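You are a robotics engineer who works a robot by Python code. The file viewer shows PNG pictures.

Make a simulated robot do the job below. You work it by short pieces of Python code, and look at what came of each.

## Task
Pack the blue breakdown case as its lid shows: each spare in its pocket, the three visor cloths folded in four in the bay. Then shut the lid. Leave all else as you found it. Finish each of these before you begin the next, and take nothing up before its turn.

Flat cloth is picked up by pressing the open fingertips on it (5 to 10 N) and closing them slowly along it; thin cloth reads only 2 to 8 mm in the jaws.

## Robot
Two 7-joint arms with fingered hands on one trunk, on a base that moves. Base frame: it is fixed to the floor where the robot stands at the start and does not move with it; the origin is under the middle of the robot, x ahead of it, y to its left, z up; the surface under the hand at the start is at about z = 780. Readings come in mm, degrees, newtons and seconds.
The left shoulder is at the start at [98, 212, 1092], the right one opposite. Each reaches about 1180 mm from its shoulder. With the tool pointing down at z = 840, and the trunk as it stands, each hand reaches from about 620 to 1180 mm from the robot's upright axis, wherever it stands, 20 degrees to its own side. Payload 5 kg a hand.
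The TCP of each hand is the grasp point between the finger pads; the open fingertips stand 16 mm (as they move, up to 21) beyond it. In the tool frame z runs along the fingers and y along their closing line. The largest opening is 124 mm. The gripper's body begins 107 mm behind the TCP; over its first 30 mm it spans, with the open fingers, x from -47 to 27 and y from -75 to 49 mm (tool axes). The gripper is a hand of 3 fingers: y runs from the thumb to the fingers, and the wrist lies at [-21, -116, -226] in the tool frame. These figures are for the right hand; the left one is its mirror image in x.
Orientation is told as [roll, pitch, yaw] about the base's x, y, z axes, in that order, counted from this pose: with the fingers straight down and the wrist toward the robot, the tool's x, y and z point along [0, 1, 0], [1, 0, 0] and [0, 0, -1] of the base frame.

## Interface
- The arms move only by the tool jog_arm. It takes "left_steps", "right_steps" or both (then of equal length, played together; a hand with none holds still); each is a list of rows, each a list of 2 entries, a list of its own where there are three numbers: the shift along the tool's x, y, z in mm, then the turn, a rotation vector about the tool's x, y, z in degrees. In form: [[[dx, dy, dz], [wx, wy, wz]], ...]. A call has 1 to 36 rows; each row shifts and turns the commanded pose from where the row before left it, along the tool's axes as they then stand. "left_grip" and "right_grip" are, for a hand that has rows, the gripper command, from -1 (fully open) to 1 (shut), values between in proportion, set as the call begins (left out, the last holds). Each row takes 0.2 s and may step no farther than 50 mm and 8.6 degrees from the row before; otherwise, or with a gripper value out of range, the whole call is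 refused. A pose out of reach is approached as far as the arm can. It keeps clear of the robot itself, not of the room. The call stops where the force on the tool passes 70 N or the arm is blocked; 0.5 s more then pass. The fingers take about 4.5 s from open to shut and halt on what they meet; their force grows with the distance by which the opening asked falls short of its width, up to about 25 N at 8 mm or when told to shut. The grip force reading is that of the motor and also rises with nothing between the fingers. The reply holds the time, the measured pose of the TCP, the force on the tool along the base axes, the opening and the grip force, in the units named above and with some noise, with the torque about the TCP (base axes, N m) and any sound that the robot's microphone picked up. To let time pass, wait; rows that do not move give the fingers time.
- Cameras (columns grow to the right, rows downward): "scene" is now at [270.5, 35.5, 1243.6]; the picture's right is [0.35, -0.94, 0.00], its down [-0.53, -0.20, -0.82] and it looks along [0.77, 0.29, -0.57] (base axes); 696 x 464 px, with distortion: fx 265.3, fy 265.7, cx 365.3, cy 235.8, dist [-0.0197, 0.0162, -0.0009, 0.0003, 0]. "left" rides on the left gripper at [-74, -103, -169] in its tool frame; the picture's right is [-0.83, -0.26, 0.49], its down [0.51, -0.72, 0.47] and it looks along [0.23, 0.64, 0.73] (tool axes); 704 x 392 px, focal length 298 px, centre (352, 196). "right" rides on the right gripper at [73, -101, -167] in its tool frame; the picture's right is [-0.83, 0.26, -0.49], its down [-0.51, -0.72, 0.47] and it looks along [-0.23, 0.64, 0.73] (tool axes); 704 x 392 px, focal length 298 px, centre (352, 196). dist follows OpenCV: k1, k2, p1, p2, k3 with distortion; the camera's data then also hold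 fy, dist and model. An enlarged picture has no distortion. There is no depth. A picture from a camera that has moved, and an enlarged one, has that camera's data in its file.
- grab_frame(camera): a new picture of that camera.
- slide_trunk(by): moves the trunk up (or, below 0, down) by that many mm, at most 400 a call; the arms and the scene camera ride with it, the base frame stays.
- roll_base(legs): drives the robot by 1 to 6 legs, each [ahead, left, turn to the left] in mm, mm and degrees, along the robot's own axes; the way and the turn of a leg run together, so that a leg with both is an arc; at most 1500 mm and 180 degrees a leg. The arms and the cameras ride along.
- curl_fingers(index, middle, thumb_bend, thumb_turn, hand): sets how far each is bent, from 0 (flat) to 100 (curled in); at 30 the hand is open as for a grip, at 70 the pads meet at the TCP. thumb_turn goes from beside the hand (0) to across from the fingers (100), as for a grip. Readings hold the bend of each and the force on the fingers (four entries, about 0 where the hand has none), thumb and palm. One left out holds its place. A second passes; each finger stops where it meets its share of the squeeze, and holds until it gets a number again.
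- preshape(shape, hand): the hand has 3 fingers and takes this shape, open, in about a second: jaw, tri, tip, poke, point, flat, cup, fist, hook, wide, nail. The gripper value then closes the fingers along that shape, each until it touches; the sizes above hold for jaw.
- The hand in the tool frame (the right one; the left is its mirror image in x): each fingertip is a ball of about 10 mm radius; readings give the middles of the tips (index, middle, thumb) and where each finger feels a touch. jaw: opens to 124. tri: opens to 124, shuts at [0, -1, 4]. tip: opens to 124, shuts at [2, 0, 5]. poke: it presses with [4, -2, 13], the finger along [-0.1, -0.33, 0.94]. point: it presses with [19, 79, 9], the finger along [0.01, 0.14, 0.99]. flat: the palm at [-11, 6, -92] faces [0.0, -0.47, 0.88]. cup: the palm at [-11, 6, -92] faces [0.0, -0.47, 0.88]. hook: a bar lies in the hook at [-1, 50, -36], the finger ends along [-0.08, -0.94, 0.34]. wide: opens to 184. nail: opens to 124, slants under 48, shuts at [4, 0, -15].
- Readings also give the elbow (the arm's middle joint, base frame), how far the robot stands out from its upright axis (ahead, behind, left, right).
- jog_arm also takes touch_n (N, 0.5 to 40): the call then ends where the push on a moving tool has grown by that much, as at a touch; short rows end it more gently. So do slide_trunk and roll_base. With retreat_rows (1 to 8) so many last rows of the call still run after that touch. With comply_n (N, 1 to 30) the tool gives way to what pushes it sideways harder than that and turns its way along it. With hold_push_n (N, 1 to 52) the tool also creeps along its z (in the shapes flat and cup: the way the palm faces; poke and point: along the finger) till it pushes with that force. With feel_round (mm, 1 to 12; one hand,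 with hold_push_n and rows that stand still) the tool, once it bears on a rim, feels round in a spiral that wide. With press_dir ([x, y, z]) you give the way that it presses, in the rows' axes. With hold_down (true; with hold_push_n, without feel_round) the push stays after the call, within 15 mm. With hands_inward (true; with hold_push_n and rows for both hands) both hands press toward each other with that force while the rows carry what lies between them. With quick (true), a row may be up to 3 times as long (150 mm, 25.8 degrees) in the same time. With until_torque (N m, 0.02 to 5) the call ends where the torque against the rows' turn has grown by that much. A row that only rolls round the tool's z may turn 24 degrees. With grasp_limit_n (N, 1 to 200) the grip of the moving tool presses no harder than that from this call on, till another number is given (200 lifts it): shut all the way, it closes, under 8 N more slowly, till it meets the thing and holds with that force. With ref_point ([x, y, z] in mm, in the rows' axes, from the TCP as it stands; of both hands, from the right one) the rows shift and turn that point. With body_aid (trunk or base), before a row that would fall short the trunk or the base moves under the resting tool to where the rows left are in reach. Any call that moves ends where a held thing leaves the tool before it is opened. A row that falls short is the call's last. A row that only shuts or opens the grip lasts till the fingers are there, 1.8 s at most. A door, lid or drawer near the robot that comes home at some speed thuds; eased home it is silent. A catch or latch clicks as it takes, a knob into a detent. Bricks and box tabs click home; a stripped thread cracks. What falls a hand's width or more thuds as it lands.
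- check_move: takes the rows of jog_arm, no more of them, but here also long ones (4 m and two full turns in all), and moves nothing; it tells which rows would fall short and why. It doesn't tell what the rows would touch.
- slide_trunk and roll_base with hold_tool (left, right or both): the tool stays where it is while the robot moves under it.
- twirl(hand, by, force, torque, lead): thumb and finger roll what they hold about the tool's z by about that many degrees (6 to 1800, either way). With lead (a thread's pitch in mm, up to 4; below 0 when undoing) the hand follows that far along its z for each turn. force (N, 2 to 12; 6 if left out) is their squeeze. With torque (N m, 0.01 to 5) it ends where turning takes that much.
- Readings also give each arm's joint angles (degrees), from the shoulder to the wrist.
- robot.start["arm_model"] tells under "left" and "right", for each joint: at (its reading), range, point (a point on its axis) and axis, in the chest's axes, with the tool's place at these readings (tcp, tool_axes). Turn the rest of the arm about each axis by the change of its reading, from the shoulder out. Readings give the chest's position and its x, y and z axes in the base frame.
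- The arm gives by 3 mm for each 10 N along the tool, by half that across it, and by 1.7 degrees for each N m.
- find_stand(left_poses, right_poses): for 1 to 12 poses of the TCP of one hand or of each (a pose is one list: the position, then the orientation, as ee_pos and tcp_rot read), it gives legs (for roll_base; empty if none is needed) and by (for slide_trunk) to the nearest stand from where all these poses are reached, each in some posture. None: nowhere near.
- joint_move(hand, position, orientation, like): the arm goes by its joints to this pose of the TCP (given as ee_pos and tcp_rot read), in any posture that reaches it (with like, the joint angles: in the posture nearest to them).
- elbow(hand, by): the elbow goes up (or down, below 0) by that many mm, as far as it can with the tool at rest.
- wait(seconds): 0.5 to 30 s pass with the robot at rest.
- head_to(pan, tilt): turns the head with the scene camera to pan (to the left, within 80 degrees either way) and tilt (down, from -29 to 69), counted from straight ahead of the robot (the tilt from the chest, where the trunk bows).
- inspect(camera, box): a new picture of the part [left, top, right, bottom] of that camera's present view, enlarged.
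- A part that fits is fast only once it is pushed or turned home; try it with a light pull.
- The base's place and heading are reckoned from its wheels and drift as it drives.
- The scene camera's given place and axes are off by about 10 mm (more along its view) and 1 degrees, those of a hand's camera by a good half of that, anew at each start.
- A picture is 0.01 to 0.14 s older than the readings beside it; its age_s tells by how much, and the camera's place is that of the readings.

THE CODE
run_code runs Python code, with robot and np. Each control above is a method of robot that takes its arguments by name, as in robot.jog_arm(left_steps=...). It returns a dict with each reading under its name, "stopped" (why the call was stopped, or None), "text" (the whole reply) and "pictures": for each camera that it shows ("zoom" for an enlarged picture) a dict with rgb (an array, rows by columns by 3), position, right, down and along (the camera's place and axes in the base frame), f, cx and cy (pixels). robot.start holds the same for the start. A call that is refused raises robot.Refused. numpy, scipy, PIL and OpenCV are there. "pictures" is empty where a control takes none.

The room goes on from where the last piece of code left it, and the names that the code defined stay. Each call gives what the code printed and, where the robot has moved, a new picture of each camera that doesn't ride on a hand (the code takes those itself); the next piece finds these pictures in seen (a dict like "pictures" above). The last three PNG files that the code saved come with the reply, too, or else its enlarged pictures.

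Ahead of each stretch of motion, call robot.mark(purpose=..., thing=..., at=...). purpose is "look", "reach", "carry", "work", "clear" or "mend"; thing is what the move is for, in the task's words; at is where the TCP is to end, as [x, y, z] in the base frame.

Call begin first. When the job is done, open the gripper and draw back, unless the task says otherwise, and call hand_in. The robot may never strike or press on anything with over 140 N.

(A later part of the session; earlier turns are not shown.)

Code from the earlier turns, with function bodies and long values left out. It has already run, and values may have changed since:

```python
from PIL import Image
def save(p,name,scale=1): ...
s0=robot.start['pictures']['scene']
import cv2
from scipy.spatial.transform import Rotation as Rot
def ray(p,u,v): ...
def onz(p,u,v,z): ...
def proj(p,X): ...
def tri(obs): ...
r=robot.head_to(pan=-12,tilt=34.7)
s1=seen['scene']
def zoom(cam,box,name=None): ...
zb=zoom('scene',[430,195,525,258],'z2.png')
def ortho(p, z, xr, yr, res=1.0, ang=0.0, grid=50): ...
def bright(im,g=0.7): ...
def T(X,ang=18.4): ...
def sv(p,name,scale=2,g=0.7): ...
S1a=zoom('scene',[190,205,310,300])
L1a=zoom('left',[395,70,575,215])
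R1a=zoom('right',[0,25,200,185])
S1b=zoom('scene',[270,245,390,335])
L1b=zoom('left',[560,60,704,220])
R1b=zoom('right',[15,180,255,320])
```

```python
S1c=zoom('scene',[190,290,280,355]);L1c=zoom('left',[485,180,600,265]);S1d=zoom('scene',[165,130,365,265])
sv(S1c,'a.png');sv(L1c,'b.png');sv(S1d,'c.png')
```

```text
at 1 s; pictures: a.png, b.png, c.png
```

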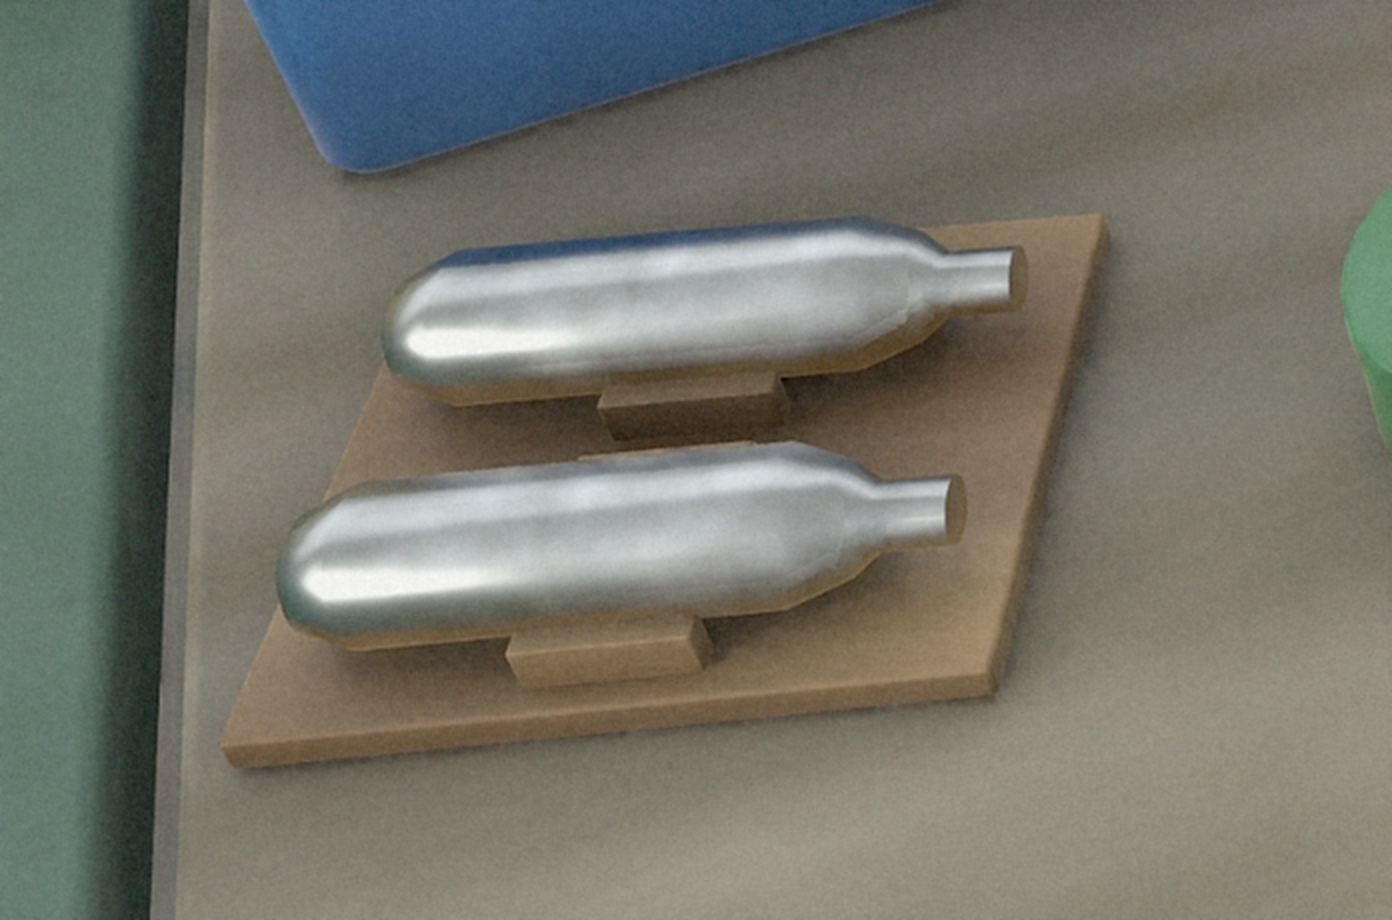

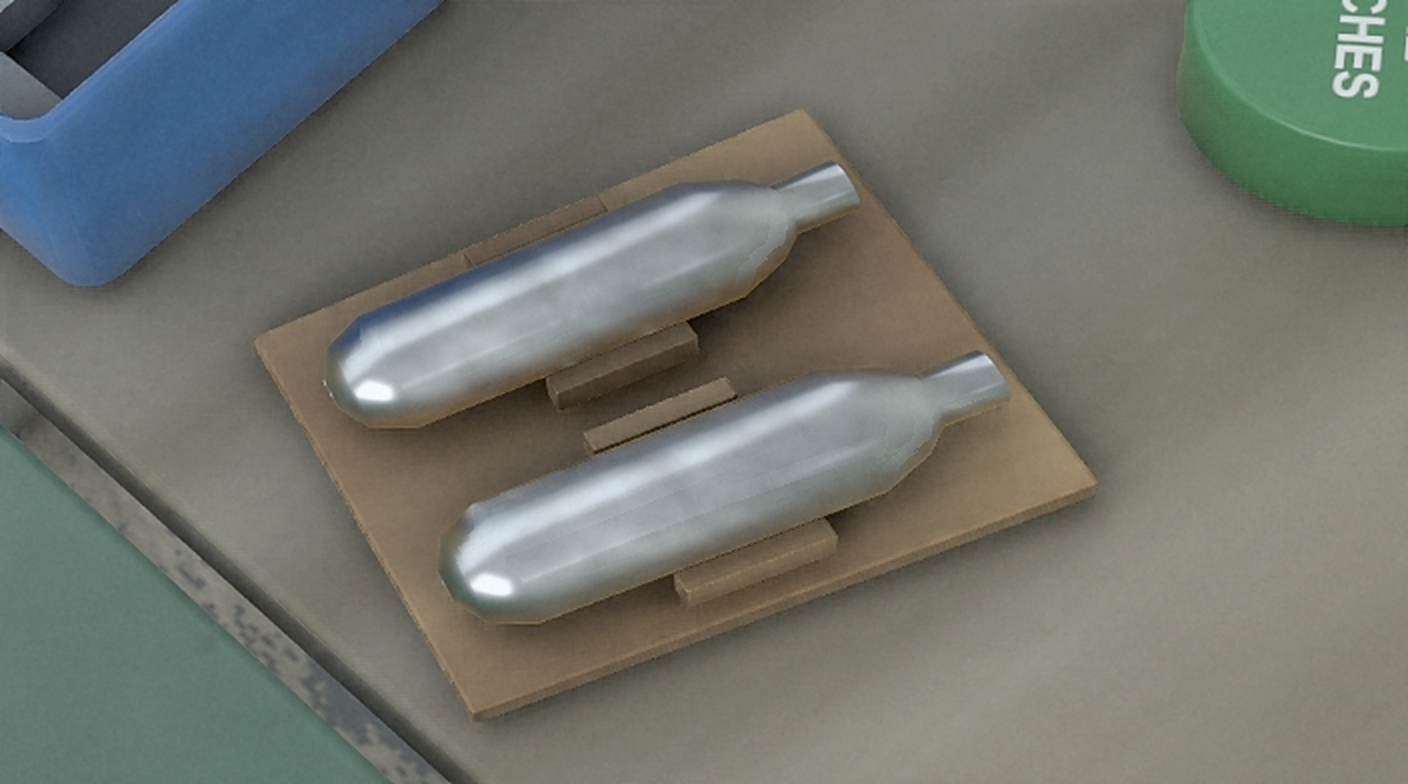

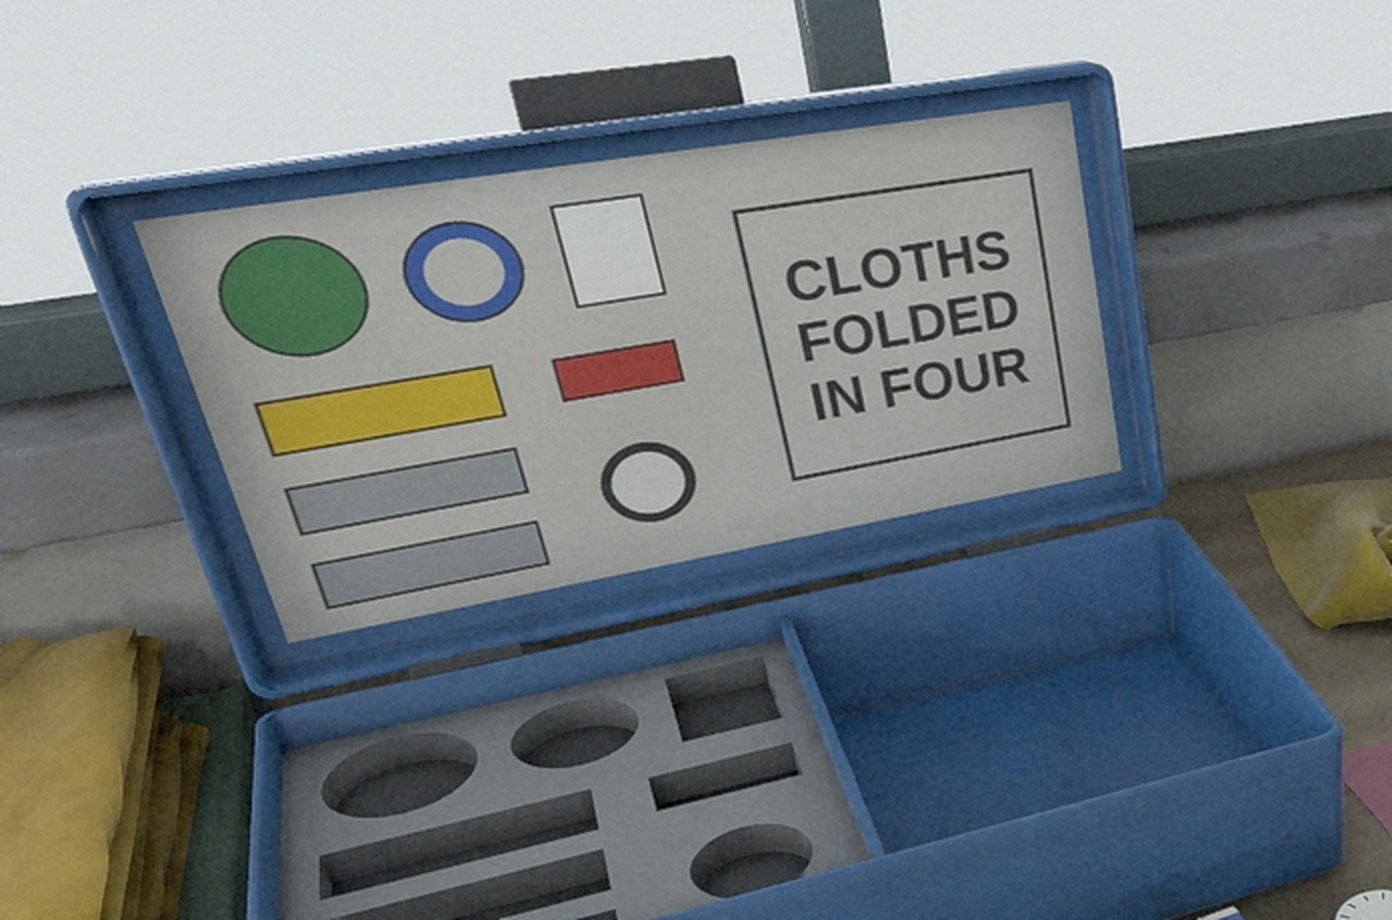

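```python
from scipy.optimize import least_squares
OBS=[]  # (pic, cam, viewid, name, u, v)
def add(p,cam,vid,d,sc=2):
    for n,(u,v) in d.items(): OBS.append((p,cam,vid,n,(u+.5)/sc,(v+.5)/sc))
def quad(pre,pts,names=('BL','BR','FR','FL')):
    return {pre+n:p for n,p in zip(names,pts) if p is not None}
add(S1a,'scene','S1',{**quad('pb',[(795,238),(935,208),(960,294),(821,326)]),**quad('pf',[(773,379),(976,330),(987,374),(783,426)]),**quad('ps',[(305,491),(692,395),(701,452),(305,552)]),**quad('p1',[(305,585),(709,480),(720,538),(305,647)]),**quad('p2',[(306,679),(726,566)]),**quad('lg',[(295,76),(615,15),(632,75),(315,139)]),'labBL':(260,187)})
add(L1a,'left','L0',{**quad('pb',[(587,190),(665,120),(763,168),(681,240)]),**quad('pf',[(687,291),(803,188),(854,213),(736,318)]),**quad('ps',[(443,497),(638,327),(693,361),(493,535)]),**quad('p1',[(516,556),(722,378),(777,411),(567,594)]),**quad('p2',[(590,613),(806,428)]),**quad('lg',[(247,242),(411,96),(428,131),(269,275)]),'labBL':(248,324)})
add(R1a,'right','R0',{**quad('pb',[(724,302),(846,347),(788,439),(659,391)]),**quad('pf',[(577,408),(759,476),(729,522),(539,454)]),**quad('ps',[(133,236),(502,375),(457,429),(69,291)]),**quad('p1',[(35,319),(431,458),(386,514)]),'p2BR':(357,542),'lgBR':(677,44),'lgFR':(674,95),'labBR':(1359,428),'txBL':(999,202),'txBR':(1330,354)})
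add(S1d,'scene','S1',{'txBL':(794,479),'txBR':(1069,425),'labBR':(1121,470)})
add(S1b,'scene','S1',{**quad('tf',[(378,299),(593,252),(607,303),(390,353)]),'bfFL':(406,431),'bfFR':(617,380),**quad('tb',[(701,235),(836,186),(924,299),(786,353)]),'bbFL':(789,441),'bbFR':(925,386),'bbBL':(709,323),**quad('ts',[(708,452),(1113,409),(1130,484),(715,530)]),'bsFL':(724,624),'bsFR':(1127,575),'gauge':(1060,209)})
add(L1b,'left','L0',{**quad('tf',[(771,372),(906,283),(959,310),(819,405)]),'bfFL':(819,447),**quad('tb',[(999,236),(1077,161),(1245,205),(1159,288)]),'bbFL':(1141,344),'bbBL':(985,293),'tsBL':(1170,373),'tsFL':(1234,423),'bsFL':(1213,477),'gauge':(1294,96)})
add(R1b,'right','R0',{**quad('tf',[(673,101),(875,176),(837,237),(627,159)]),'bfFR':(833,272),'bfFL':(635,199),**quad('tb',[(955,229),(1100,257),(1053,417),(900,388)]),'bbFR':(1044,448),'bbFL':(896,424),**quad('ts',[(752,439),(1083,619),(1025,699),(677,517)]),'bsFR':(1011,727),'bsFL':(682,554),'gauge':(1239,397),'rkBR':(157,159)})
add(S1c,'scene','S1',{'rkBR':(1104,213),'rkFR':(992,675),'rkFL':(221,745),'nkA':(1018,278),'nkB':(955,509)})
add(L1c,'left','L0',{'rkBR':(803,109),'rkFR':(1097,485),'rkFL':(474,714),'nkA':(848,183),'nkB':(998,376)})
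CAL={c:np.zeros(6) for c in ('scene','left','right')}
def fix(p,cam,e=None,w=None):
    e=CAL[cam] if e is None else e
    M=np.stack([p['right'],p['down'],p['along']],1)
    U,_,Vt=np.linalg.svd(M);M=U@Vt
    pos=p['position']+M@e[:3];M2=M@Rot.from_rotvec(np.radians(e[3:])).as_matrix()
    if w is not None:
        pos=pos+w[:3];M2=Rot.from_rotvec(np.radians(w[3:])).as_matrix()@M2
    q=dict(p);q.update(position=pos,right=M2[:,0],down=M2[:,1],along=M2[:,2]);return q
PLANES=[lambda n:n[0]=='p',lambda n:n[:2] in('bf','bb','bs'),lambda n:n[:2]=='tf',lambda n:n[:2]=='tb',lambda n:n[:2]=='ts',lambda n:n[:2]=='rk']
VW={}
def BA(extra=None,vs=(1.5,0.15),verbose=True):
    global PT
    names=sorted({o[3] for o in OBS if sum(1 for q in OBS if q[3]==o[3] and q[2]!=o[2])>0})
    views=sorted({o[2] for o in OBS});cams=['scene','left','right']
    X0=np.array([tri([(fix(o[0],o[1]),o[4],o[5]) for o in OBS if o[3]==n])[0] for n in names])
    groups={}
    for o in OBS:
        if o[3] in names: groups.setdefault(id(o[0]),[]).append(o)
    gl=[(g[0][0],cams.index(g[0][1]),views.index(g[0][2]),np.array([names.index(o[3]) for o in g]),np.array([[o[4],o[5]] for o in g]),g) for g in groups.values()]
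    pl=[[i for i,n in enumerate(names) if f(n)] for f in PLANES]
    nv=len(views)
    def un(x): return x[:18].reshape(3,6),x[18:18+6*nv].reshape(nv,6),x[18+6*nv:].reshape(-1,3)
    def res(x):
        E,W,X=un(x);r=[]
        for p,ci,vi,idx,uv,g in gl: r.append(((proj(fix(p,None,E[ci],W[vi]),X[idx])-uv)/0.7).ravel())
        r.append((E/np.array([[7,7,10,.7,.7,.7],[4,4,5,.4,.4,.4],[4,4,5,.4,.4,.4]])).ravel())
        r.append((W/np.array([vs[0]]*3+[vs[1]]*3)).ravel())
        for idx in pl:
            if idx: r.append((X[idx,2]-X[idx,2].mean())/0.3)
        if extra: r.append(np.atleast_1d(extra(dict(zip(names,X)),dict(zip(cams,E)))))
        return np.concatenate(r)
    x0=np.concatenate([np.concatenate([CAL[c] for c in cams]),np.concatenate([VW.get(v,np.zeros(6)) for v in views]),X0.ravel()])
    s=least_squares(res,x0,loss='soft_l1',f_scale=2,x_scale='jac')
    E,W,X=un(s.x)
    for c,e in zip(cams,E): CAL[c]=e.copy()
    for v,w in zip(views,W): VW[v]=w.copy()
    PT=dict(zip(names,X))
    if verbose:
        print('cost',s.cost)
        for c in cams: print(c,np.round(CAL[c],2).tolist())
        for v in views: print(v,np.round(VW[v],2).tolist())
        for p,ci,vi,idx,uv,g in gl:
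            d=proj(fix(p,None,E[ci],W[vi]),X[idx])-uv
            for o,dd in zip(g,d):
                if np.linalg.norm(dd)>1.8: print('bad',o[2],o[3],dd)
BA()
d=PT['pbBR']-PT['psBL']
v=(PT['psBR']-PT['psBL'])+(PT['psFR']-PT['psFL'])+(PT['p1BR']-PT['p1BL'])+(PT['p1FR']-PT['p1FL'])+(PT['p2BR']-PT['p2BL'])
ANG=np.degrees(np.arctan2(v[1],v[0]))+90;print('ang',ANG)
for n in PT: print(n,PT[n],T(PT[n],ANG))
```

```text
cost 53.50140288875462
scene [-2.57, 5.29, 11.67, -0.36, 0.58, -0.16]
left [1.84, 1.91, 5.69, -0.43, 0.34, 0.29]
right [4.12, -1.97, -12.13, 0.51, -0.43, 0.07]
L0 [0.03, 0.03, -0.58, 0.01, 0.08, -0.02]
R0 [-0.11, -0.13, 0.93, 0.06, -0.03, 0.05]
S1 [0.08, 0.1, -0.32, -0.02, 0.02, -0.02]
ang 13.655977028026939
bbBL [765.5 -42.7 772.3] [ 733.8 -222.2  772.3]
bbFL [722.4 -56.5 772.5] [ 688.7 -225.4  772.5]
bbFR [733.7 -90.5 772.3] [ 691.6 -261.2  772.3]
bfFL [744.6  29.9 772.2] [ 730.6 -146.7  772.2]
bfFR [750.9 -19.2 772.3] [ 725.1 -195.9  772.3]
bsFL [673.2 -35.7 772.2] [ 645.7 -193.6  772.2]
bsFR [ 668.2 -123.6  772.3] [ 620.1 -277.9  772.3]
gauge [ 760.5 -128.5  797.9] [ 708.7 -304.4  797.9]
labBL [950.6 268.2 849.2] [987.   36.2 849.2]
labBR [1028.6  -63.9  850.9] [ 984.4 -304.9  850.9]
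lgBL [959.6 252.8 877.4] [992.1  19.1 877.4]
lgBR [977.6 173.4 877.8] [990.9 -62.3 877.8]
lgFL [955.6 252.1 859.9] [988.1  19.4 859.9]
lgFR [974.9 172.9 859.9] [988.1 -62.2 859.9]
nkA [682.  118.6 788.3] [690.8 -45.7 788.3]
nkB [641.5 122.6 788.8] [652.3 -32.3 788.8]
p1BL [810.9 232.7 819. ] [842.9  34.7 819. ]
p1BR [832.4 143.4 819.2] [842.7 -57.2 819.2]
p1FL [786.8 226.7 819.2] [818.1  34.6 819.2]
p1FR [809.1 137.6 819. ] [818.7 -57.3 819. ]
p2BL [775.7 224.  819.1] [806.6  34.6 819.1]
p2BR [797.  135.  819.3] [806.4 -57.  819.3]
pbBL [942.5 133.4 819.1] [947.4 -92.9 819.1]
pbBR [952.1  95.6 819.1] [ 947.8 -131.9  819.1]
pbFL [895.7 121.8 819.2] [899.1 -93.2 819.2]
pbFR [904.7  84.8 819.1] [ 899.2 -131.2  819.1]
pfBL [873.8 132.1 819. ] [880.3 -78.  819. ]
pfBR [885.9  80.6 819.2] [ 879.9 -130.8  819.2]
pfFL [851.8 127.  819.1] [857.7 -77.7 819.1]
pfFR [864.3  75.9 819.2] [ 857.8 -130.3  819.2]
psBL [849.3 241.9 819. ] [882.4  34.5 819. ]
psBR [870.7 152.6 819.1] [882.1 -57.3 819.1]
psFL [823.5 235.5 819.1] [855.8  34.4 819.1]
psFR [845.3 146.7 819. ] [856.  -57.1 819. ]
rkBR [703.7 111.1 775.3] [710.1 -58.2 775.3]
rkFL [633.5 218.6 775.4] [667.2  62.9 775.4]
rkFR [623.6 118.8 775.2] [634.  -31.8 775.2]
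tbBL [765.7 -42.6 800.6] [ 734.  -222.1  800.6]
tbBR [777.1 -76.5 800.3] [ 737.1 -257.8  800.3]
tbFL [722.7 -56.5 800.3] [ 689.  -225.5  800.3]
tbFR [733.5 -90.5 800.3] [ 691.4 -261.1  800.3]
tfBL [764.2  32.8 796. ] [ 750.3 -148.5  796. ]
tfBR [770.4 -17.  795.9] [ 744.6 -198.4  795.9]
tfFL [745.4  30.5 796. ] [ 731.6 -146.3  796. ]
tfFR [751.6 -19.4 796. ] [ 725.8 -196.3  796. ]
tsBL [696.8 -36.8 799.9] [ 668.4 -200.3  799.9]
tsBR [ 691.4 -125.2  799.8] [ 642.3 -284.9  799.8]
tsFL [674.5 -35.4 799.9] [ 647.  -193.7  799.9]
tsFR [ 669.6 -123.8  799.7] [ 621.4 -278.4  799.7]
txBL [1000.8   75.   874.7] [ 990.2 -163.3  874.7]
txBR [1028.9  -42.8  875.1] [ 989.7 -284.5  875.1]
at 1 s; pictures: none, as the robot has not moved
```

```python
def F(p,cam,vid=None): return fix(p,cam,None,VW.get(vid))
def TT(X): return T(X,ANG)
def B(a,l,z):
    c,s=np.cos(np.radians(ANG)),np.sin(np.radians(ANG));return np.array([a*c-l*s,a*s+l*c,z])
def oz(p,cam,vid,uv,z,sc=2): return TT(onz(F(p,cam,vid),(uv[0]+.5)/sc,(uv[1]+.5)/sc,z))
def tr(*obs,sc=2):
    X,e=tri([(F(p,c,v),(uv[0]+.5)/sc,(uv[1]+.5)/sc) for p,c,v,uv in obs]);return TT(X),e
def circ(P):
    P=np.array(P)[:,:2];A=np.c_[2*P,np.ones(len(P))];s=np.linalg.lstsq(A,(P**2).sum(1),rcond=None)[0]
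    r=np.sqrt(s[2]+s[0]**2+s[1]**2);return s[:2],round(2*r,1),np.round(np.abs(np.linalg.norm(P-s[:2],axis=1)-r).max(),1)
zf=819.1
for n,pts in dict(tin=[(360,412),(448,336),(502,378),(412,453),(385,355),(480,425)],tape=[(492,293),(575,232),(622,271),(540,332)],gauge=[(828,330),(915,270),(976,312),(888,373)]).items():
    print('L',n,circ([oz(L1a,'left','L0',q,zf) for q in pts]))
for n,pts in dict(tin=[(212,187),(305,138),(448,215),(357,265)],tape=[(472,285),(550,240),(653,303),(578,347)],gauge=[(471,590),(560,533),(650,592),(560,647)]).items():
    print('R',n,circ([oz(R1a,'right','R0',q,zf) for q in pts]))
for n,pts in dict(tin=[(308,398),(455,315),(530,353),(380,436)],tape=[(576,333),(695,267),(758,299),(640,365)],gauge=[(831,513),(945,444),(1005,485),(885,550)]).items():
    print('S',n,circ([oz(S1a,'scene','S1',q,zf) for q in pts]))
print('pocket floor corner bulb BR',tr((S1a,'scene','S1',(942,244)),(L1a,'left','L0',(669,144))))
print('floor spark BL',tr((S1a,'scene','S1',(320,523)),(R1a,'right','R0',(146,270))))
print('floor c1 BL',tr((S1a,'scene','S1',(323,620)),(R1a,'right','R0',(49,354))))
print('floor fuse BL', [oz(R1a,'right','R0',(579,437),z) for z in (809,807,805)])
print('divider back',tr((S1a,'scene','S1',(967,150)),(L1a,'left','L0',(668,67)),(R1a,'right','R0',(897,329))))
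print('rim BL inner',tr((S1a,'scene','S1',(236,291)),(R1a,'right','R0',(238,35)),(L1a,'left','L0',(285,400))))
print('rim FL inner',tr((S1a,'scene','S1',(219,724)),(L1a,'left','L0',(620,664))))
print('rim BR inner',tr((S1d,'scene','S1',(1163,522)),(R1a,'right','R0',(1356,511))))
print('rim FR inner',tr((S1d,'scene','S1',(1327,728)),(R1b,'right','R0',(1358,147))))
print('bay floor BR',tr((S1d,'scene','S1',(1174,634)),(R1a,'right','R0',(1314,599))))
print('foam BL',tr((S1a,'scene','S1',(256,341)),(R1a,'right','R0',(246,82))))
for z in (797,800,803):
  print(z,'tin',circ([oz(S1b,'scene','S1',q,z) for q in [(193,678),(345,545),(456,620),(290,749)]]),circ([oz(L1b,'left','L0',q,z) for q in [(873,600),(985,520),(1102,598),(990,672)]]),circ([oz(R1b,'right','R0',q,z) for q in [(110,430),(298,294),(436,380),(245,520)]]))
print('cartA end',tr((S1c,'scene','S1',(385,335)),(L1c,'left','L0',(328,385))))
print('cartB end',tr((S1c,'scene','S1',(278,580)),(L1c,'left','L0',(442,580))))
for uv in [(83,195),(1100,70),(512,82),(735,58)]:
    o,d=ray(F(S1d,'scene','S1'),uv[0]/2,uv[1]/2);o=TT(o);d=TT(d)
    # plane of the label
    n=np.array([np.cos(np.radians(10)),0,-np.sin(np.radians(10))]);t=((np.array([987,0,849])-o)@n)/(d@n);print('lid',o+t*d)
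print('tape',[oz(zb,'scene','S1',q,z,1) for q,z in [((136,195),797),((127,245),772.3)]], circ([oz(zb,'scene','S1',q,797,1) for q in [(82,192),(125,168),(190,202),(145,225)]]))
```

```text
L tin (array([924.4,   6.7]), np.float64(55.2), np.float64(1.4))
L tape (array([923.8, -55.7]), np.float64(47.3), np.float64(0.1))
L gauge (array([ 813.6, -104.3]), np.float64(42.3), np.float64(0.1))
R tin (array([923.7,   7. ]), np.float64(53.9), np.float64(0.2))
R tape (array([923.5, -55.6]), np.float64(46.8), np.float64(0.1))
R gauge (array([ 813.6, -103.9]), np.float64(42.0), np.float64(0.1))
S tin (array([922.9,   6.5]), np.float64(54.1), np.float64(0.0))
S tape (array([923.4, -55.9]), np.float64(46.9), np.float64(0.1))
S gauge (array([ 813.8, -104.1]), np.float64(42.0), np.float64(0.0))
pocket floor corner bulb BR (array([ 949.6, -132.2,  804.8]), [0.0, 0.0])
floor spark BL (array([881. ,  33.7, 808.3]), [0.6, 0.6])
floor c1 BL (array([841. ,  33.7, 808.3]), [0.4, 0.4])
floor fuse BL [array([877. , -79.3, 809. ]), array([878.5, -78.5, 807. ]), array([880. , -77.7, 805. ])]
divider back (array([ 956.9, -145. ,  830.1]), [0.5, 0.4, 0.5])
rim BL inner (array([958.3,  46.3, 834.7]), [0.7, 0.6, 1.3])
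rim FL inner (array([775.2,  46. , 837.7]), [0.2, 0.2])
rim BR inner (array([ 956.4, -314.3,  835.5]), [0.3, 0.3])
rim FR inner (array([ 772.2, -311.4,  840.6]), [0.0, 0.0])
bay floor BR (array([ 955.4, -314.7,  776.4]), [0.5, 0.5])
foam BL (array([955.6,  45.6, 820.3]), [0.2, 0.2])
797 tin (array([ 655.2, -113.7]), np.float64(51.6), np.float64(0.1)) (array([ 654.6, -113.9]), np.float64(52.4), np.float64(0.2)) (array([ 655. , -113.7]), np.float64(51.7), np.float64(0.0))
800 tin (array([ 652.6, -113.5]), np.float64(51.2), np.float64(0.1)) (array([ 653.8, -112.3]), np.float64(52.1), np.float64(0.2)) (array([ 654.1, -114.7]), np.float64(51.4), np.float64(0.0))
803 tin (array([ 649.9, -113.3]), np.float64(50.9), np.float64(0.1)) (array([ 653.1, -110.7]), np.float64(51.8), np.float64(0.2)) (array([ 653.3, -115.7]), np.float64(51.1), np.float64(0.0))
cartA end (array([721.8,  38.3, 786.9]), [1.0, 1.0])
cartB end (array([683.1,  52. , 786.7]), [1.1, 1.1])
lid [1016.9   48.1 1018.8]
lid [1017.1 -320.1 1019.6]
lid [1020.6  -95.6 1039.6]
lid [1020.6 -175.6 1039.5]
tape [array([ 781.6, -626.8,  797. ]), array([ 780.2, -626.7,  772.3])] (array([ 781.1, -626.2]), np.float64(45.3), np.float64(0.2))
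at 1 s; pictures: none, as the robot has not moved
```

```python
h1=zoom('scene',[360,40,520,185]);sv(h1,'a.png',2,0.6)
h2=zoom('right',[330,130,450,225]);sv(h2,'b.png',2,0.6)
h3=zoom('right',[270,270,420,392]);sv(h3,'c.png',2,0.6)
def Rm(rpy):
    R0=np.array([[0,1,0],[1,0,0],[0,0,-1.]]).T
    return Rot.from_euler('xyz',rpy,degrees=True).as_matrix()@R0
st=r
P=np.array(st['right_ee_pos']);Rr=Rm(st['right_tcp_rot'])
tips=P+np.array(st['right_fingertips'])@Rr.T
print(tips)
print(proj(F(h1,'scene','S1'),tips)*2,proj(h1,tips)*2)
print(proj(F(h2,'right','R0'),tips)*2,proj(h2,tips)*2)
print(proj(F(h3,'right','R0'),tips)*2,proj(h3,tips)*2)
print(h1['f'],h2['f'],h3['f'])
```

```text
[[ 752.1 -204.3 1089.6]
 [ 752.1 -229.1 1088.3]
 [ 608.4 -213.3 1092.5]]
[[492.3 660.6]
 [571.3 660.7]
 [750.6 829.8]] [[492.5 702.8]
 [569.9 702.1]
 [739.7 874.6]]
[[ 504.2  476.5]
 [ 683.1  598.1]
 [ 141.2 1963.4]] [[ 533.6  425. ]
 [ 719.5  553.6]
 [ 169.4 2008.3]]
[[ 837.6 -528.6]
 [ 976.9 -433.9]
 [ 554.9  629.2]] [[ 860.5 -568.7]
 [1005.3 -468.6]
 [ 576.9  664.2]]
838.0 1230.0 957.8
at 1 s; pictures: a.png, b.png, c.png
```

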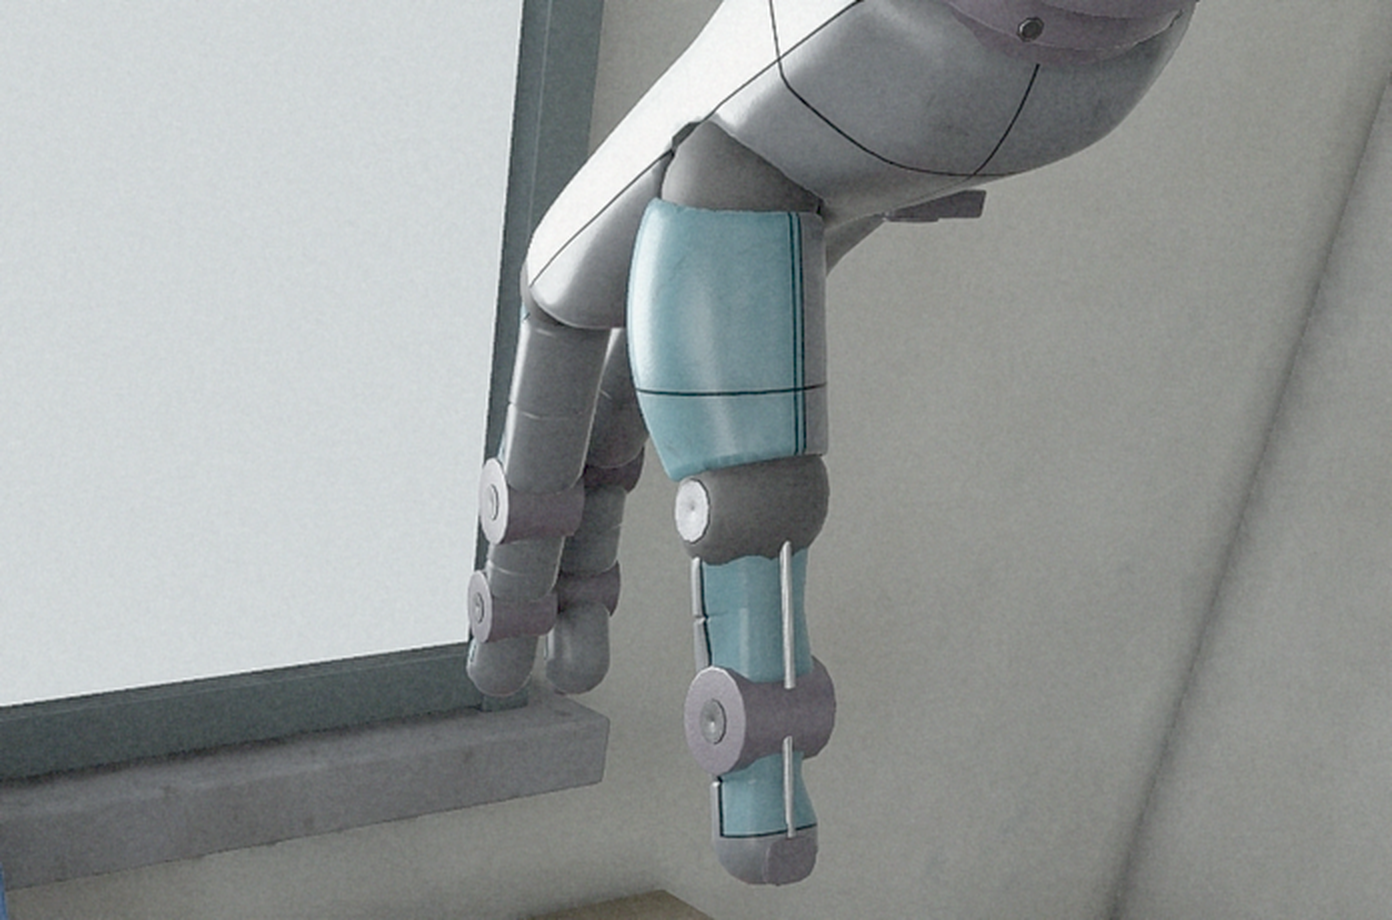

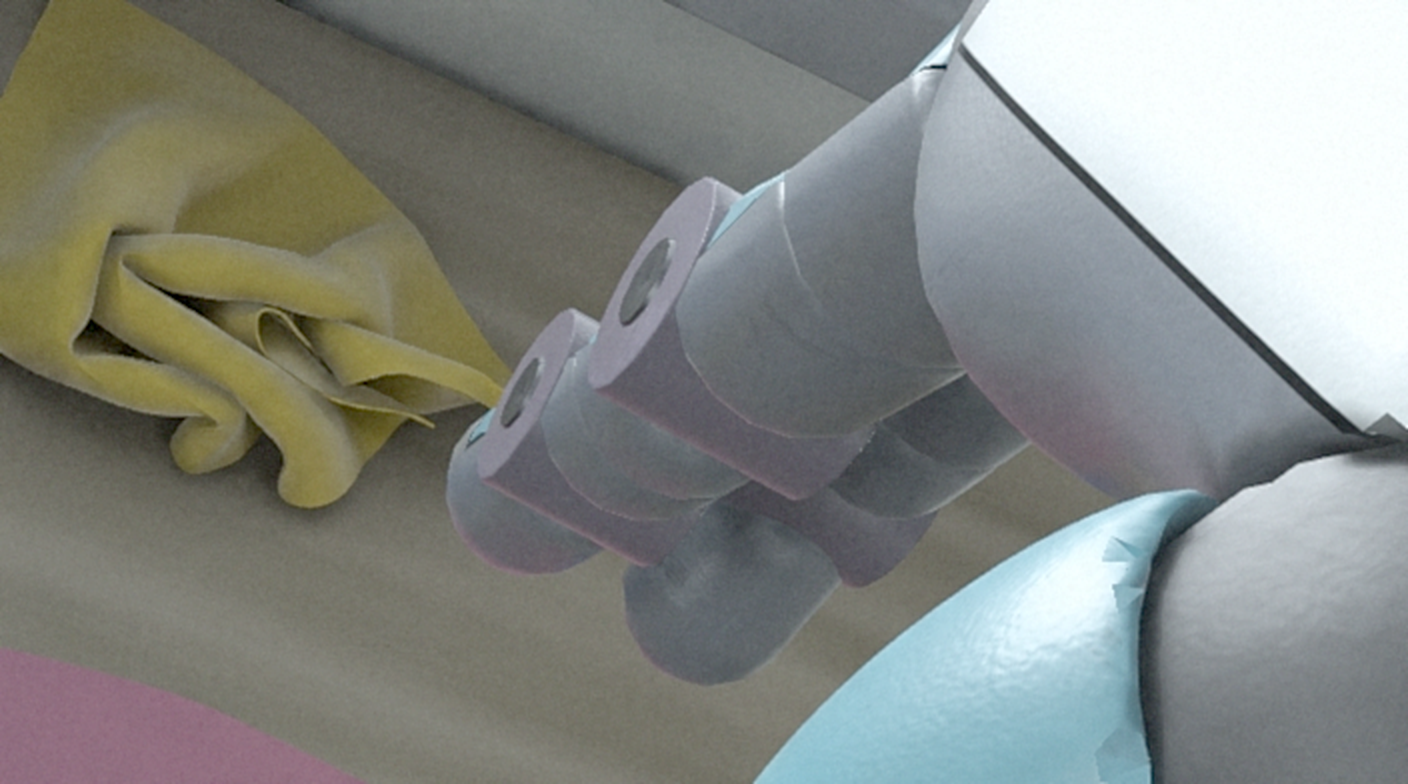

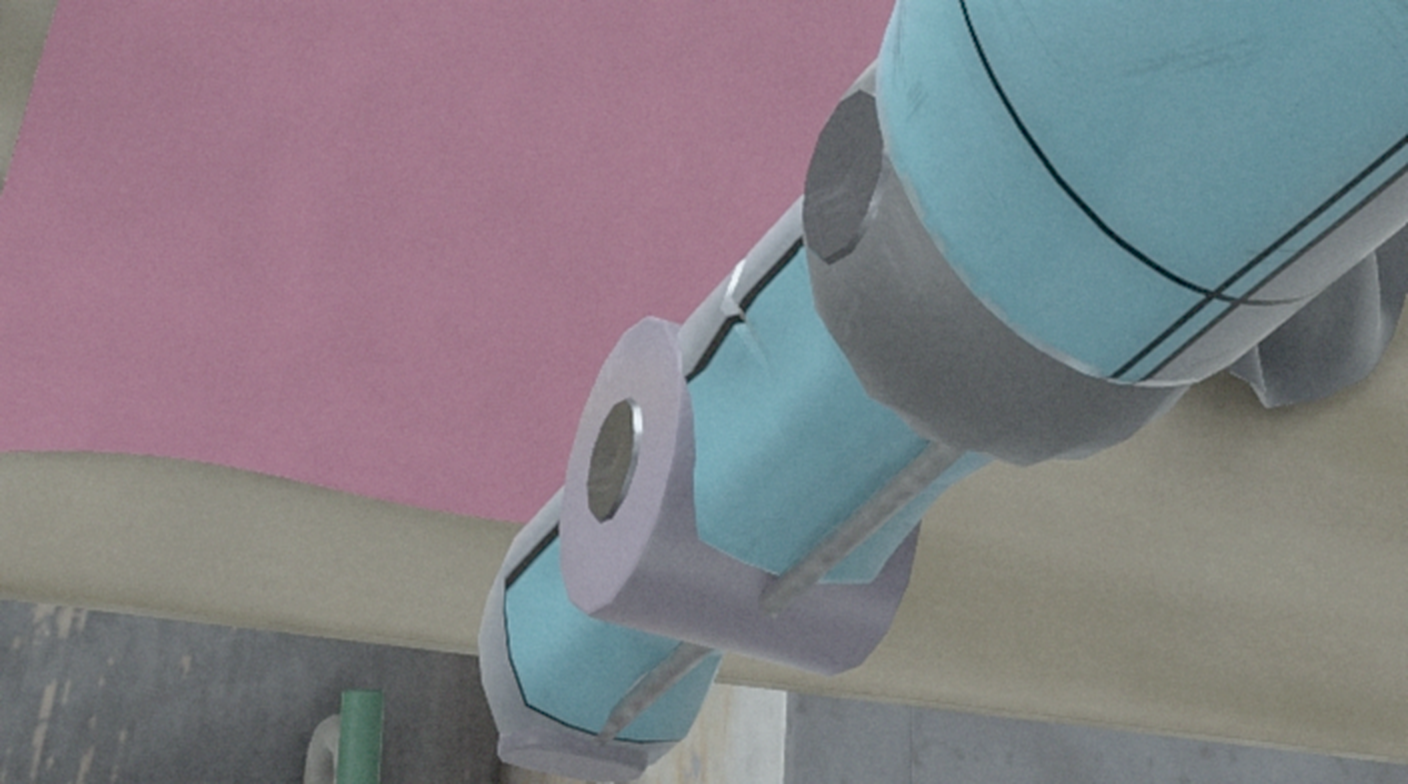

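```python
KN=[] # known points: (pic,cam,vid,handview,X,u,v,sigma_mm)
def addk(p,cam,vid,hv,X,uv,sig=0.8,sc=2): KN.append((p,cam,vid,hv,np.array(X),(uv[0]+.5)/sc,(uv[1]+.5)/sc,sig))
addk(h1,'scene','S1','R0',tips[0],(500,663),2);addk(h1,'scene','S1','R0',tips[1],(577,662),2);addk(h1,'scene','S1','R0',tips[2],(766,835),2)
addk(h2,'right','R0','R0',tips[0],(530,492),0.7);addk(h2,'right','R0','R0',tips[1],(708,600),0.5);addk(h3,'right','R0','R0',tips[2],(600,660),1.0)
def kres(Pn,E):
    out=[]
    for p,cam,vid,hv,X,u,v,sig in KN:
        q=fix(p,None,E[cam]);d=np.linalg.norm(X-q['position'])
        out.append((proj(q,X)[0]-[u,v])*d/p['f']/sig)
    return np.concatenate(out)
BA(kres)
print(kres(PT,CAL))
v=(PT['psBR']-PT['psBL'])+(PT['psFR']-PT['psFL'])+(PT['p1BR']-PT['p1BL'])+(PT['p1FR']-PT['p1FL'])+(PT['p2BR']-PT['p2BL'])
print('ang',np.degrees(np.arctan2(v[1],v[0]))+90)
for n in ['pbBL','pbFR','psBL','psFR','bsFL','bbFR','tsBL','tsFR','rkFL','gauge']: print(n,TT(PT[n]))
for n,(a,pb,b) in dict(PIP=((492,502),h2,(648,282)),DIP=((478,606),h2,(520,392)),tIP=((712,721),h3,(613,460)),tMCP=((692,511),h3,(843,177)),itip=((500,663),h2,(530,492)),mtip=((577,662),h2,(708,600)),ttip=((766,835),h3,(600,660))).items():
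    X,e=tri([(F(h1,'scene'),a[0]/2,a[1]/2),(F(pb,'right'),b[0]/2,b[1]/2)]);print(n,Rr.T@(X-P),e)
```

```text
cost 56.75133750313657
scene [-5.79, 4.32, 14.64, -0.31, 0.7, -0.05]
left [1.69, 0.59, 8.39, -0.34, 0.36, 0.39]
right [1.16, -3.62, -10.83, 0.48, -0.33, 0.26]
L0 [0.25, -0.02, -0.59, 0.01, 0.07, -0.04]
R0 [-0.32, -0.3, 1.2, 0.04, -0.01, 0.09]
S1 [0.06, 0.32, -0.55, -0.0, 0.03, -0.01]
[-0.  -0.1  0.3  0.1 -0.2 -0.3  0.  -1.3  0.4  1.2 -1.1 -0.6]
ang 13.491479266484774
pbBL [947.3 -92.8 821.2]
pbFR [ 899.2 -130.7  821.2]
psBL [883.   34.  821.1]
psFR [856.6 -56.9 821.1]
bsFL [ 647.3 -192.   774.5]
bbFR [ 692.7 -259.2  774.6]
tsBL [ 669.8 -198.7  802. ]
tsFR [ 622.9 -276.1  801.8]
rkFL [669.3  62.7 777.7]
gauge [ 709.6 -302.2  800. ]
PIP [ 22.5  53.2 -43.4] [0.5, 0.5]
DIP [ 20.1  63.5 -14.3] [0.3, 0.3]
tIP [ 12.3 -63.  -20.8] [0.1, 0.1]
tMCP [ 18.7 -51.3 -61.6] [0.1, 0.1]
itip [ 9.2 70.3  3.9] [0.3, 0.3]
mtip [-15.2  72.    5.4] [0.1, 0.1]
ttip [ -1.2 -72.    2.6] [0.3, 0.3]
at 1 s; pictures: none, as the robot has not moved
```

```python
ANG=np.degrees(np.arctan2(v[1],v[0]))+90
Q={n:TT(x) for n,x in PT.items()}
ZF=np.mean([Q[n][2] for n in Q if n[0]=='p']);ZT=np.mean([Q[n][2] for n in Q if n[:2] in('bf','bb','bs')])
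def rect(pre):
    c=[Q[pre+k] for k in('BL','BR','FR','FL')];m=np.mean(c,0)
    u=(c[0]+c[3]-c[1]-c[2])/2;w=(c[0]+c[1]-c[2]-c[3])/2
    a1=np.degrees(np.arctan2(-u[0],u[1]));a2=np.degrees(np.arctan2(w[1],w[0]));lu,lw=np.linalg.norm(u),np.linalg.norm(w)
    return dict(c=m,da=round(lw,1),dl=round(lu,1),yaw=round((a1*lu**2+a2*lw**2)/(lu**2+lw**2),1))
PK={k:rect(p) for k,p in dict(bulb='pb',fuse='pf',spark='ps',c1='p1').items()}
PK['c2']=dict(PK['c1']);PK['c2']['c']=PK['c1']['c']+np.array([(Q['p2BL']+Q['p2BR']-Q['p1BL']-Q['p1BR'])[0]/2,0,0])
for n,(a,b) in dict(tin=([(212,187),(305,138),(448,215),(357,265)],[(308,398),(455,315),(530,353),(380,436)]),tape=([(472,285),(550,240),(653,303),(578,347)],[(576,333),(695,267),(758,299),(640,365)]),gauge=([(471,590),(560,533),(650,592),(560,647)],[(831,513),(945,444),(1005,485),(885,550)])).items():
    c,d,e=circ([oz(R1a,'right','R0',q,ZF) for q in a]+[oz(S1a,'scene','S1',q,ZF) for q in b]);PK[n]=dict(c=np.r_[c,ZF],d=d)
IT={k:rect(p) for k,p in dict(bulb='tb',fuse='tf',spark='ts').items()}
c,d,e=circ([oz(S1b,'scene','S1',q,ZT+25) for q in [(193,678),(345,545),(456,620),(290,749)]]+[oz(R1b,'right','R0',q,ZT+25) for q in [(110,430),(298,294),(436,380),(245,520)]]);IT['tin']=dict(c=np.r_[c,ZT+25],d=d)
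IT['gauge']=dict(c=Q['gauge'],d=39.5)
c,d,e=circ([oz(zb,'scene','S1',q,ZT+25,1) for q in [(82,192),(125,168),(190,202),(145,225)]]);IT['tape']=dict(c=np.r_[c,ZT+25],d=d)
print(ANG,ZF,ZT)
for k in PK: print('pocket',k,PK[k])
for k in IT: print('item',k,IT[k])
from scipy.spatial.transform import Slerp
ST=r
def upd(x):
    global ST;ST=x;return x
def pose(h,st=None):
    st=st or ST;return np.array(st[h+'_ee_pos'],float),Rm(st[h+'_tcp_rot'])
def RT(yaw,tilt=0,roll=0):
    # yaw in the table frame; tilt>0: fingers' side higher than the thumb's; roll: about the closing line
    R=Rm([0,0,yaw+ANG]);return R@Rot.from_rotvec([-np.radians(tilt),0,0]).as_matrix()@Rot.from_rotvec([0,np.radians(roll),0]).as_matrix()
def rpy(R): return Rot.from_matrix(R@Rm([0,0,0]).T).as_euler('xyz',degrees=True)
def dense(P0,R0,wps,blend=40):
    Ps=[np.array(P0,float)]+[np.array(w[0],float) for w in wps];Rs=Rot.from_matrix([R0]+[w[1] for w in wps])
    seg=[max(np.linalg.norm(Ps[i+1]-Ps[i]),np.degrees((Rs[i+1]*Rs[i].inv()).magnitude())*5,1e-3) for i in range(len(wps))]
    s=np.r_[0,np.cumsum(seg)];t=np.linspace(0,s[-1],1500)
    def lin(tt): return np.stack([np.interp(tt,s,[p[k] for p in Ps]) for k in range(3)],-1)
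    Pp=lin(t)
    for i in range(1,len(s)-1):
        b=min(blend,seg[i-1]*.45,seg[i]*.45);m=np.abs(t-s[i])<b;u=((t[m]-s[i]+b)/(2*b))[:,None]
        Pp[m]=(1-u)**2*lin(s[i]-b)+2*u*(1-u)*Ps[i]+u**2*lin(s[i]+b)
    return t,Pp,Slerp(s,Rs)
def prof(n,ramp=2.5):
    k=np.arange(n)+.5;w=np.minimum(1,np.minimum(k,n-k)/ramp);return np.cumsum(w)/w.sum()
def torows(P0,R0,poses):
    out=[];p,R=np.array(P0,float),R0
    for p2,R2 in poses:
        out.append([(R.T@(p2-p)).round(3).tolist(),np.degrees(Rot.from_matrix(R.T@R2).as_rotvec()).round(3).tolist()]);p,R=p2,R2
    return out
def mkrows(P0,R0,wps,v=36,n=None,blend=40):
    t,Pp,sl=dense(P0,R0,wps,blend)
    if n is None:
        n=1
        while np.diff(np.r_[0,prof(n)]).max()*t[-1]>v: n+=1
    u=np.minimum(prof(n)*t[-1],t[-1])
    return torows(P0,R0,[(np.array([np.interp(x,t,Pp[:,k]) for k in range(3)]),sl(x).as_matrix()) for x in u])
def show(h,st=None):
    st=st or ST;p,R=pose(h,st);e=rpy(R);e[2]-=ANG
    print(h,'t',st['time_s'],'T',TT(p),'rpy',e,'w',st[h+'_grip_width'],'gf',st[h+'_finger_force'],'F',st[h+'_ft_force'],'stop',st['stopped'],'chest z',st['chest position'][2])
def gv(w): return float(np.clip(1-w/62.,-1,1))
def go(h,wps,w=None,v=36,n=None,blend=40,tail=0,**kw):
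    p,R=pose(h);rows=mkrows(p,R,wps,v,n,blend)+[[[0,0,0],[0,0,0]]]*tail
    for i in range(0,len(rows),36):
        a={h+'_steps':rows[i:i+36]}
        if w is not None: a[h+'_grip']=gv(w)
        x=upd(robot.jog_arm(**a,**kw))
        if x['stopped']: break
    show(h)
    if 'sound' in x['text'] or x['stopped']: print([l for l in x['text'].split('\n') if not l.startswith(('left_','right_','chest','head','stands','robot x','trunk'))])
    return x
def chk(h,wps):
    p,R=pose(h);rows=torows(p,R,wps);x=robot.check_move(**{h+'_steps':rows});print(x['text'][:900]);return x
print(RT(90,14)[:,1])
chk('right',[(B(646,-237,800),RT(-17)),(B(869,-11,880),RT(0)),(B(656,-112,860),RT(80))])
for wp in [(B(656,-112,800),RT(90)),(B(923,7,838),RT(90,14)),(B(781,-626,800),RT(60)),(B(668,10,790),RT(70)),(B(795,-11,838),RT(90,8))]:
    chk('right',[(B(750,-150,950),RT(45)),wp])
```

```text
13.491479266484774 821.1805868598008 774.5651013637477
pocket bulb {'c': array([ 923.7, -109.3,  821.2]), 'da': np.float64(48.2), 'dl': np.float64(38.2), 'yaw': np.float64(-0.0)}
pocket fuse {'c': array([ 869.5, -101.3,  821.2]), 'da': np.float64(22.2), 'dl': np.float64(52.4), 'yaw': np.float64(-0.3)}
pocket spark {'c': array([869.7,  -9.1, 821.1]), 'da': np.float64(26.2), 'dl': np.float64(91.0), 'yaw': np.float64(-0.0)}
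pocket c1 {'c': array([831.5,  -9. , 821.1]), 'da': np.float64(24.3), 'dl': np.float64(91.2), 'yaw': np.float64(0.1)}
pocket c2 {'c': array([795.4,  -9. , 821.1]), 'da': np.float64(24.3), 'dl': np.float64(91.2), 'yaw': np.float64(0.1)}
pocket tin {'c': array([923.7,   9. , 821.2]), 'd': np.float64(53.7)}
pocket tape {'c': array([923.8, -53.1, 821.2]), 'd': np.float64(46.6)}
pocket gauge {'c': array([ 814.6, -101.1,  821.2]), 'd': np.float64(41.7)}
item bulb {'c': array([ 714.5, -237.8,  802.5]), 'da': np.float64(45.2), 'dl': np.float64(35.5), 'yaw': np.float64(4.3)}
item fuse {'c': array([ 739.6, -169. ,  798.1]), 'da': np.float64(18.8), 'dl': np.float64(49.9), 'yaw': np.float64(-6.6)}
item spark {'c': array([ 646.9, -235.5,  801.9]), 'da': np.float64(22.0), 'dl': np.float64(87.9), 'yaw': np.float64(-17.0)}
item tin {'c': array([ 656.9, -110.8,  799.6]), 'd': np.float64(51.3)}
item gauge {'c': array([ 710.4, -300.2,  800. ]), 'd': 39.5}
item tape {'c': array([ 781.8, -619.2,  799.6]), 'd': np.float64(44.9)}
[-0.2  0.9  0.2]
right hand would fall short: row 3 (row 3: joint 7 at its end (1 is at the shoulder); short by 81.0 mm and 28.0 degrees; another posture of the arm reaches the last pose; with body_aid the robot looks for a place from which the rows are in reach)
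right fingertips at the last pose, as now bent (base frame): [[651.0, 114.0, 856.0], [676.0, 117.0, 855.0], [668.0, -28.0, 858.0]]
right hand would fall short: row 2 (row 2: joint 7 at its end (1 is at the shoulder); short by 180.0 mm and 45.0 degrees; another posture of the arm reaches the last pose; with body_aid the robot looks for a place from which the rows are in reach)
right fingertips at the last pose, as now bent (base frame): [[639.0, 111.0, 796.0], [663.0, 118.0, 795.0], [681.0, -26.0, 798.0]]
right hand would fall short: row 2 (row 2: joint 7 at its end (1 is at the shoulder); short by 258.0 mm and 47.0 degrees; another posture of the arm reaches the last pose; with body_aid the robot looks for a place from which the rows are in reach)
right fingertips at the last pose, as now bent (base frame): [[871.0, 288.0, 851.0], [895.0, 295.0, 851.0], [912.0, 155.0, 819.0]]
right hand would fall short: row 2 (row 2: joint 7 at its end (1 is at the shoulder); short by 499.0 mm and 15.0 degrees; another posture of the arm reaches the last pose; with body_aid the robot looks for a place from which the rows are in reach)
right fingertips at the last pose, as now bent (base frame): [[917.0, -356.0, 796.0], [941.0, -362.0, 795.0], [885.0, -496.0, 798.0]]
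right hand would fall short: row 2 (row 2: joint 7 at its end (1 is at the shoulder); short by 230.0 mm and 24.0 degrees; another posture of the arm reaches the last pose; with body_aid the robot looks for a place from which the rows are in reach)
right fingertips at the last pose, as now bent (base frame): [[646.0, 237.0, 786.0], [671.0, 235.0, 785.0], [639.0, 94.0, 788.0]]
right hand would fall short: row 2 (row 2: joint 7 at its end (1 is at the shoulder); short by 184.0 mm and 46.0 degrees; another posture of the arm reaches the last pose; with body_aid the robot looks for a place from which the rows are in reach)
right fingertips at the last pose, as now bent (base frame): [[750.0, 241.0, 844.0], [774.0, 248.0, 843.0], [792.0, 106.0, 826.0]]
at 1 s; pictures: scene
```

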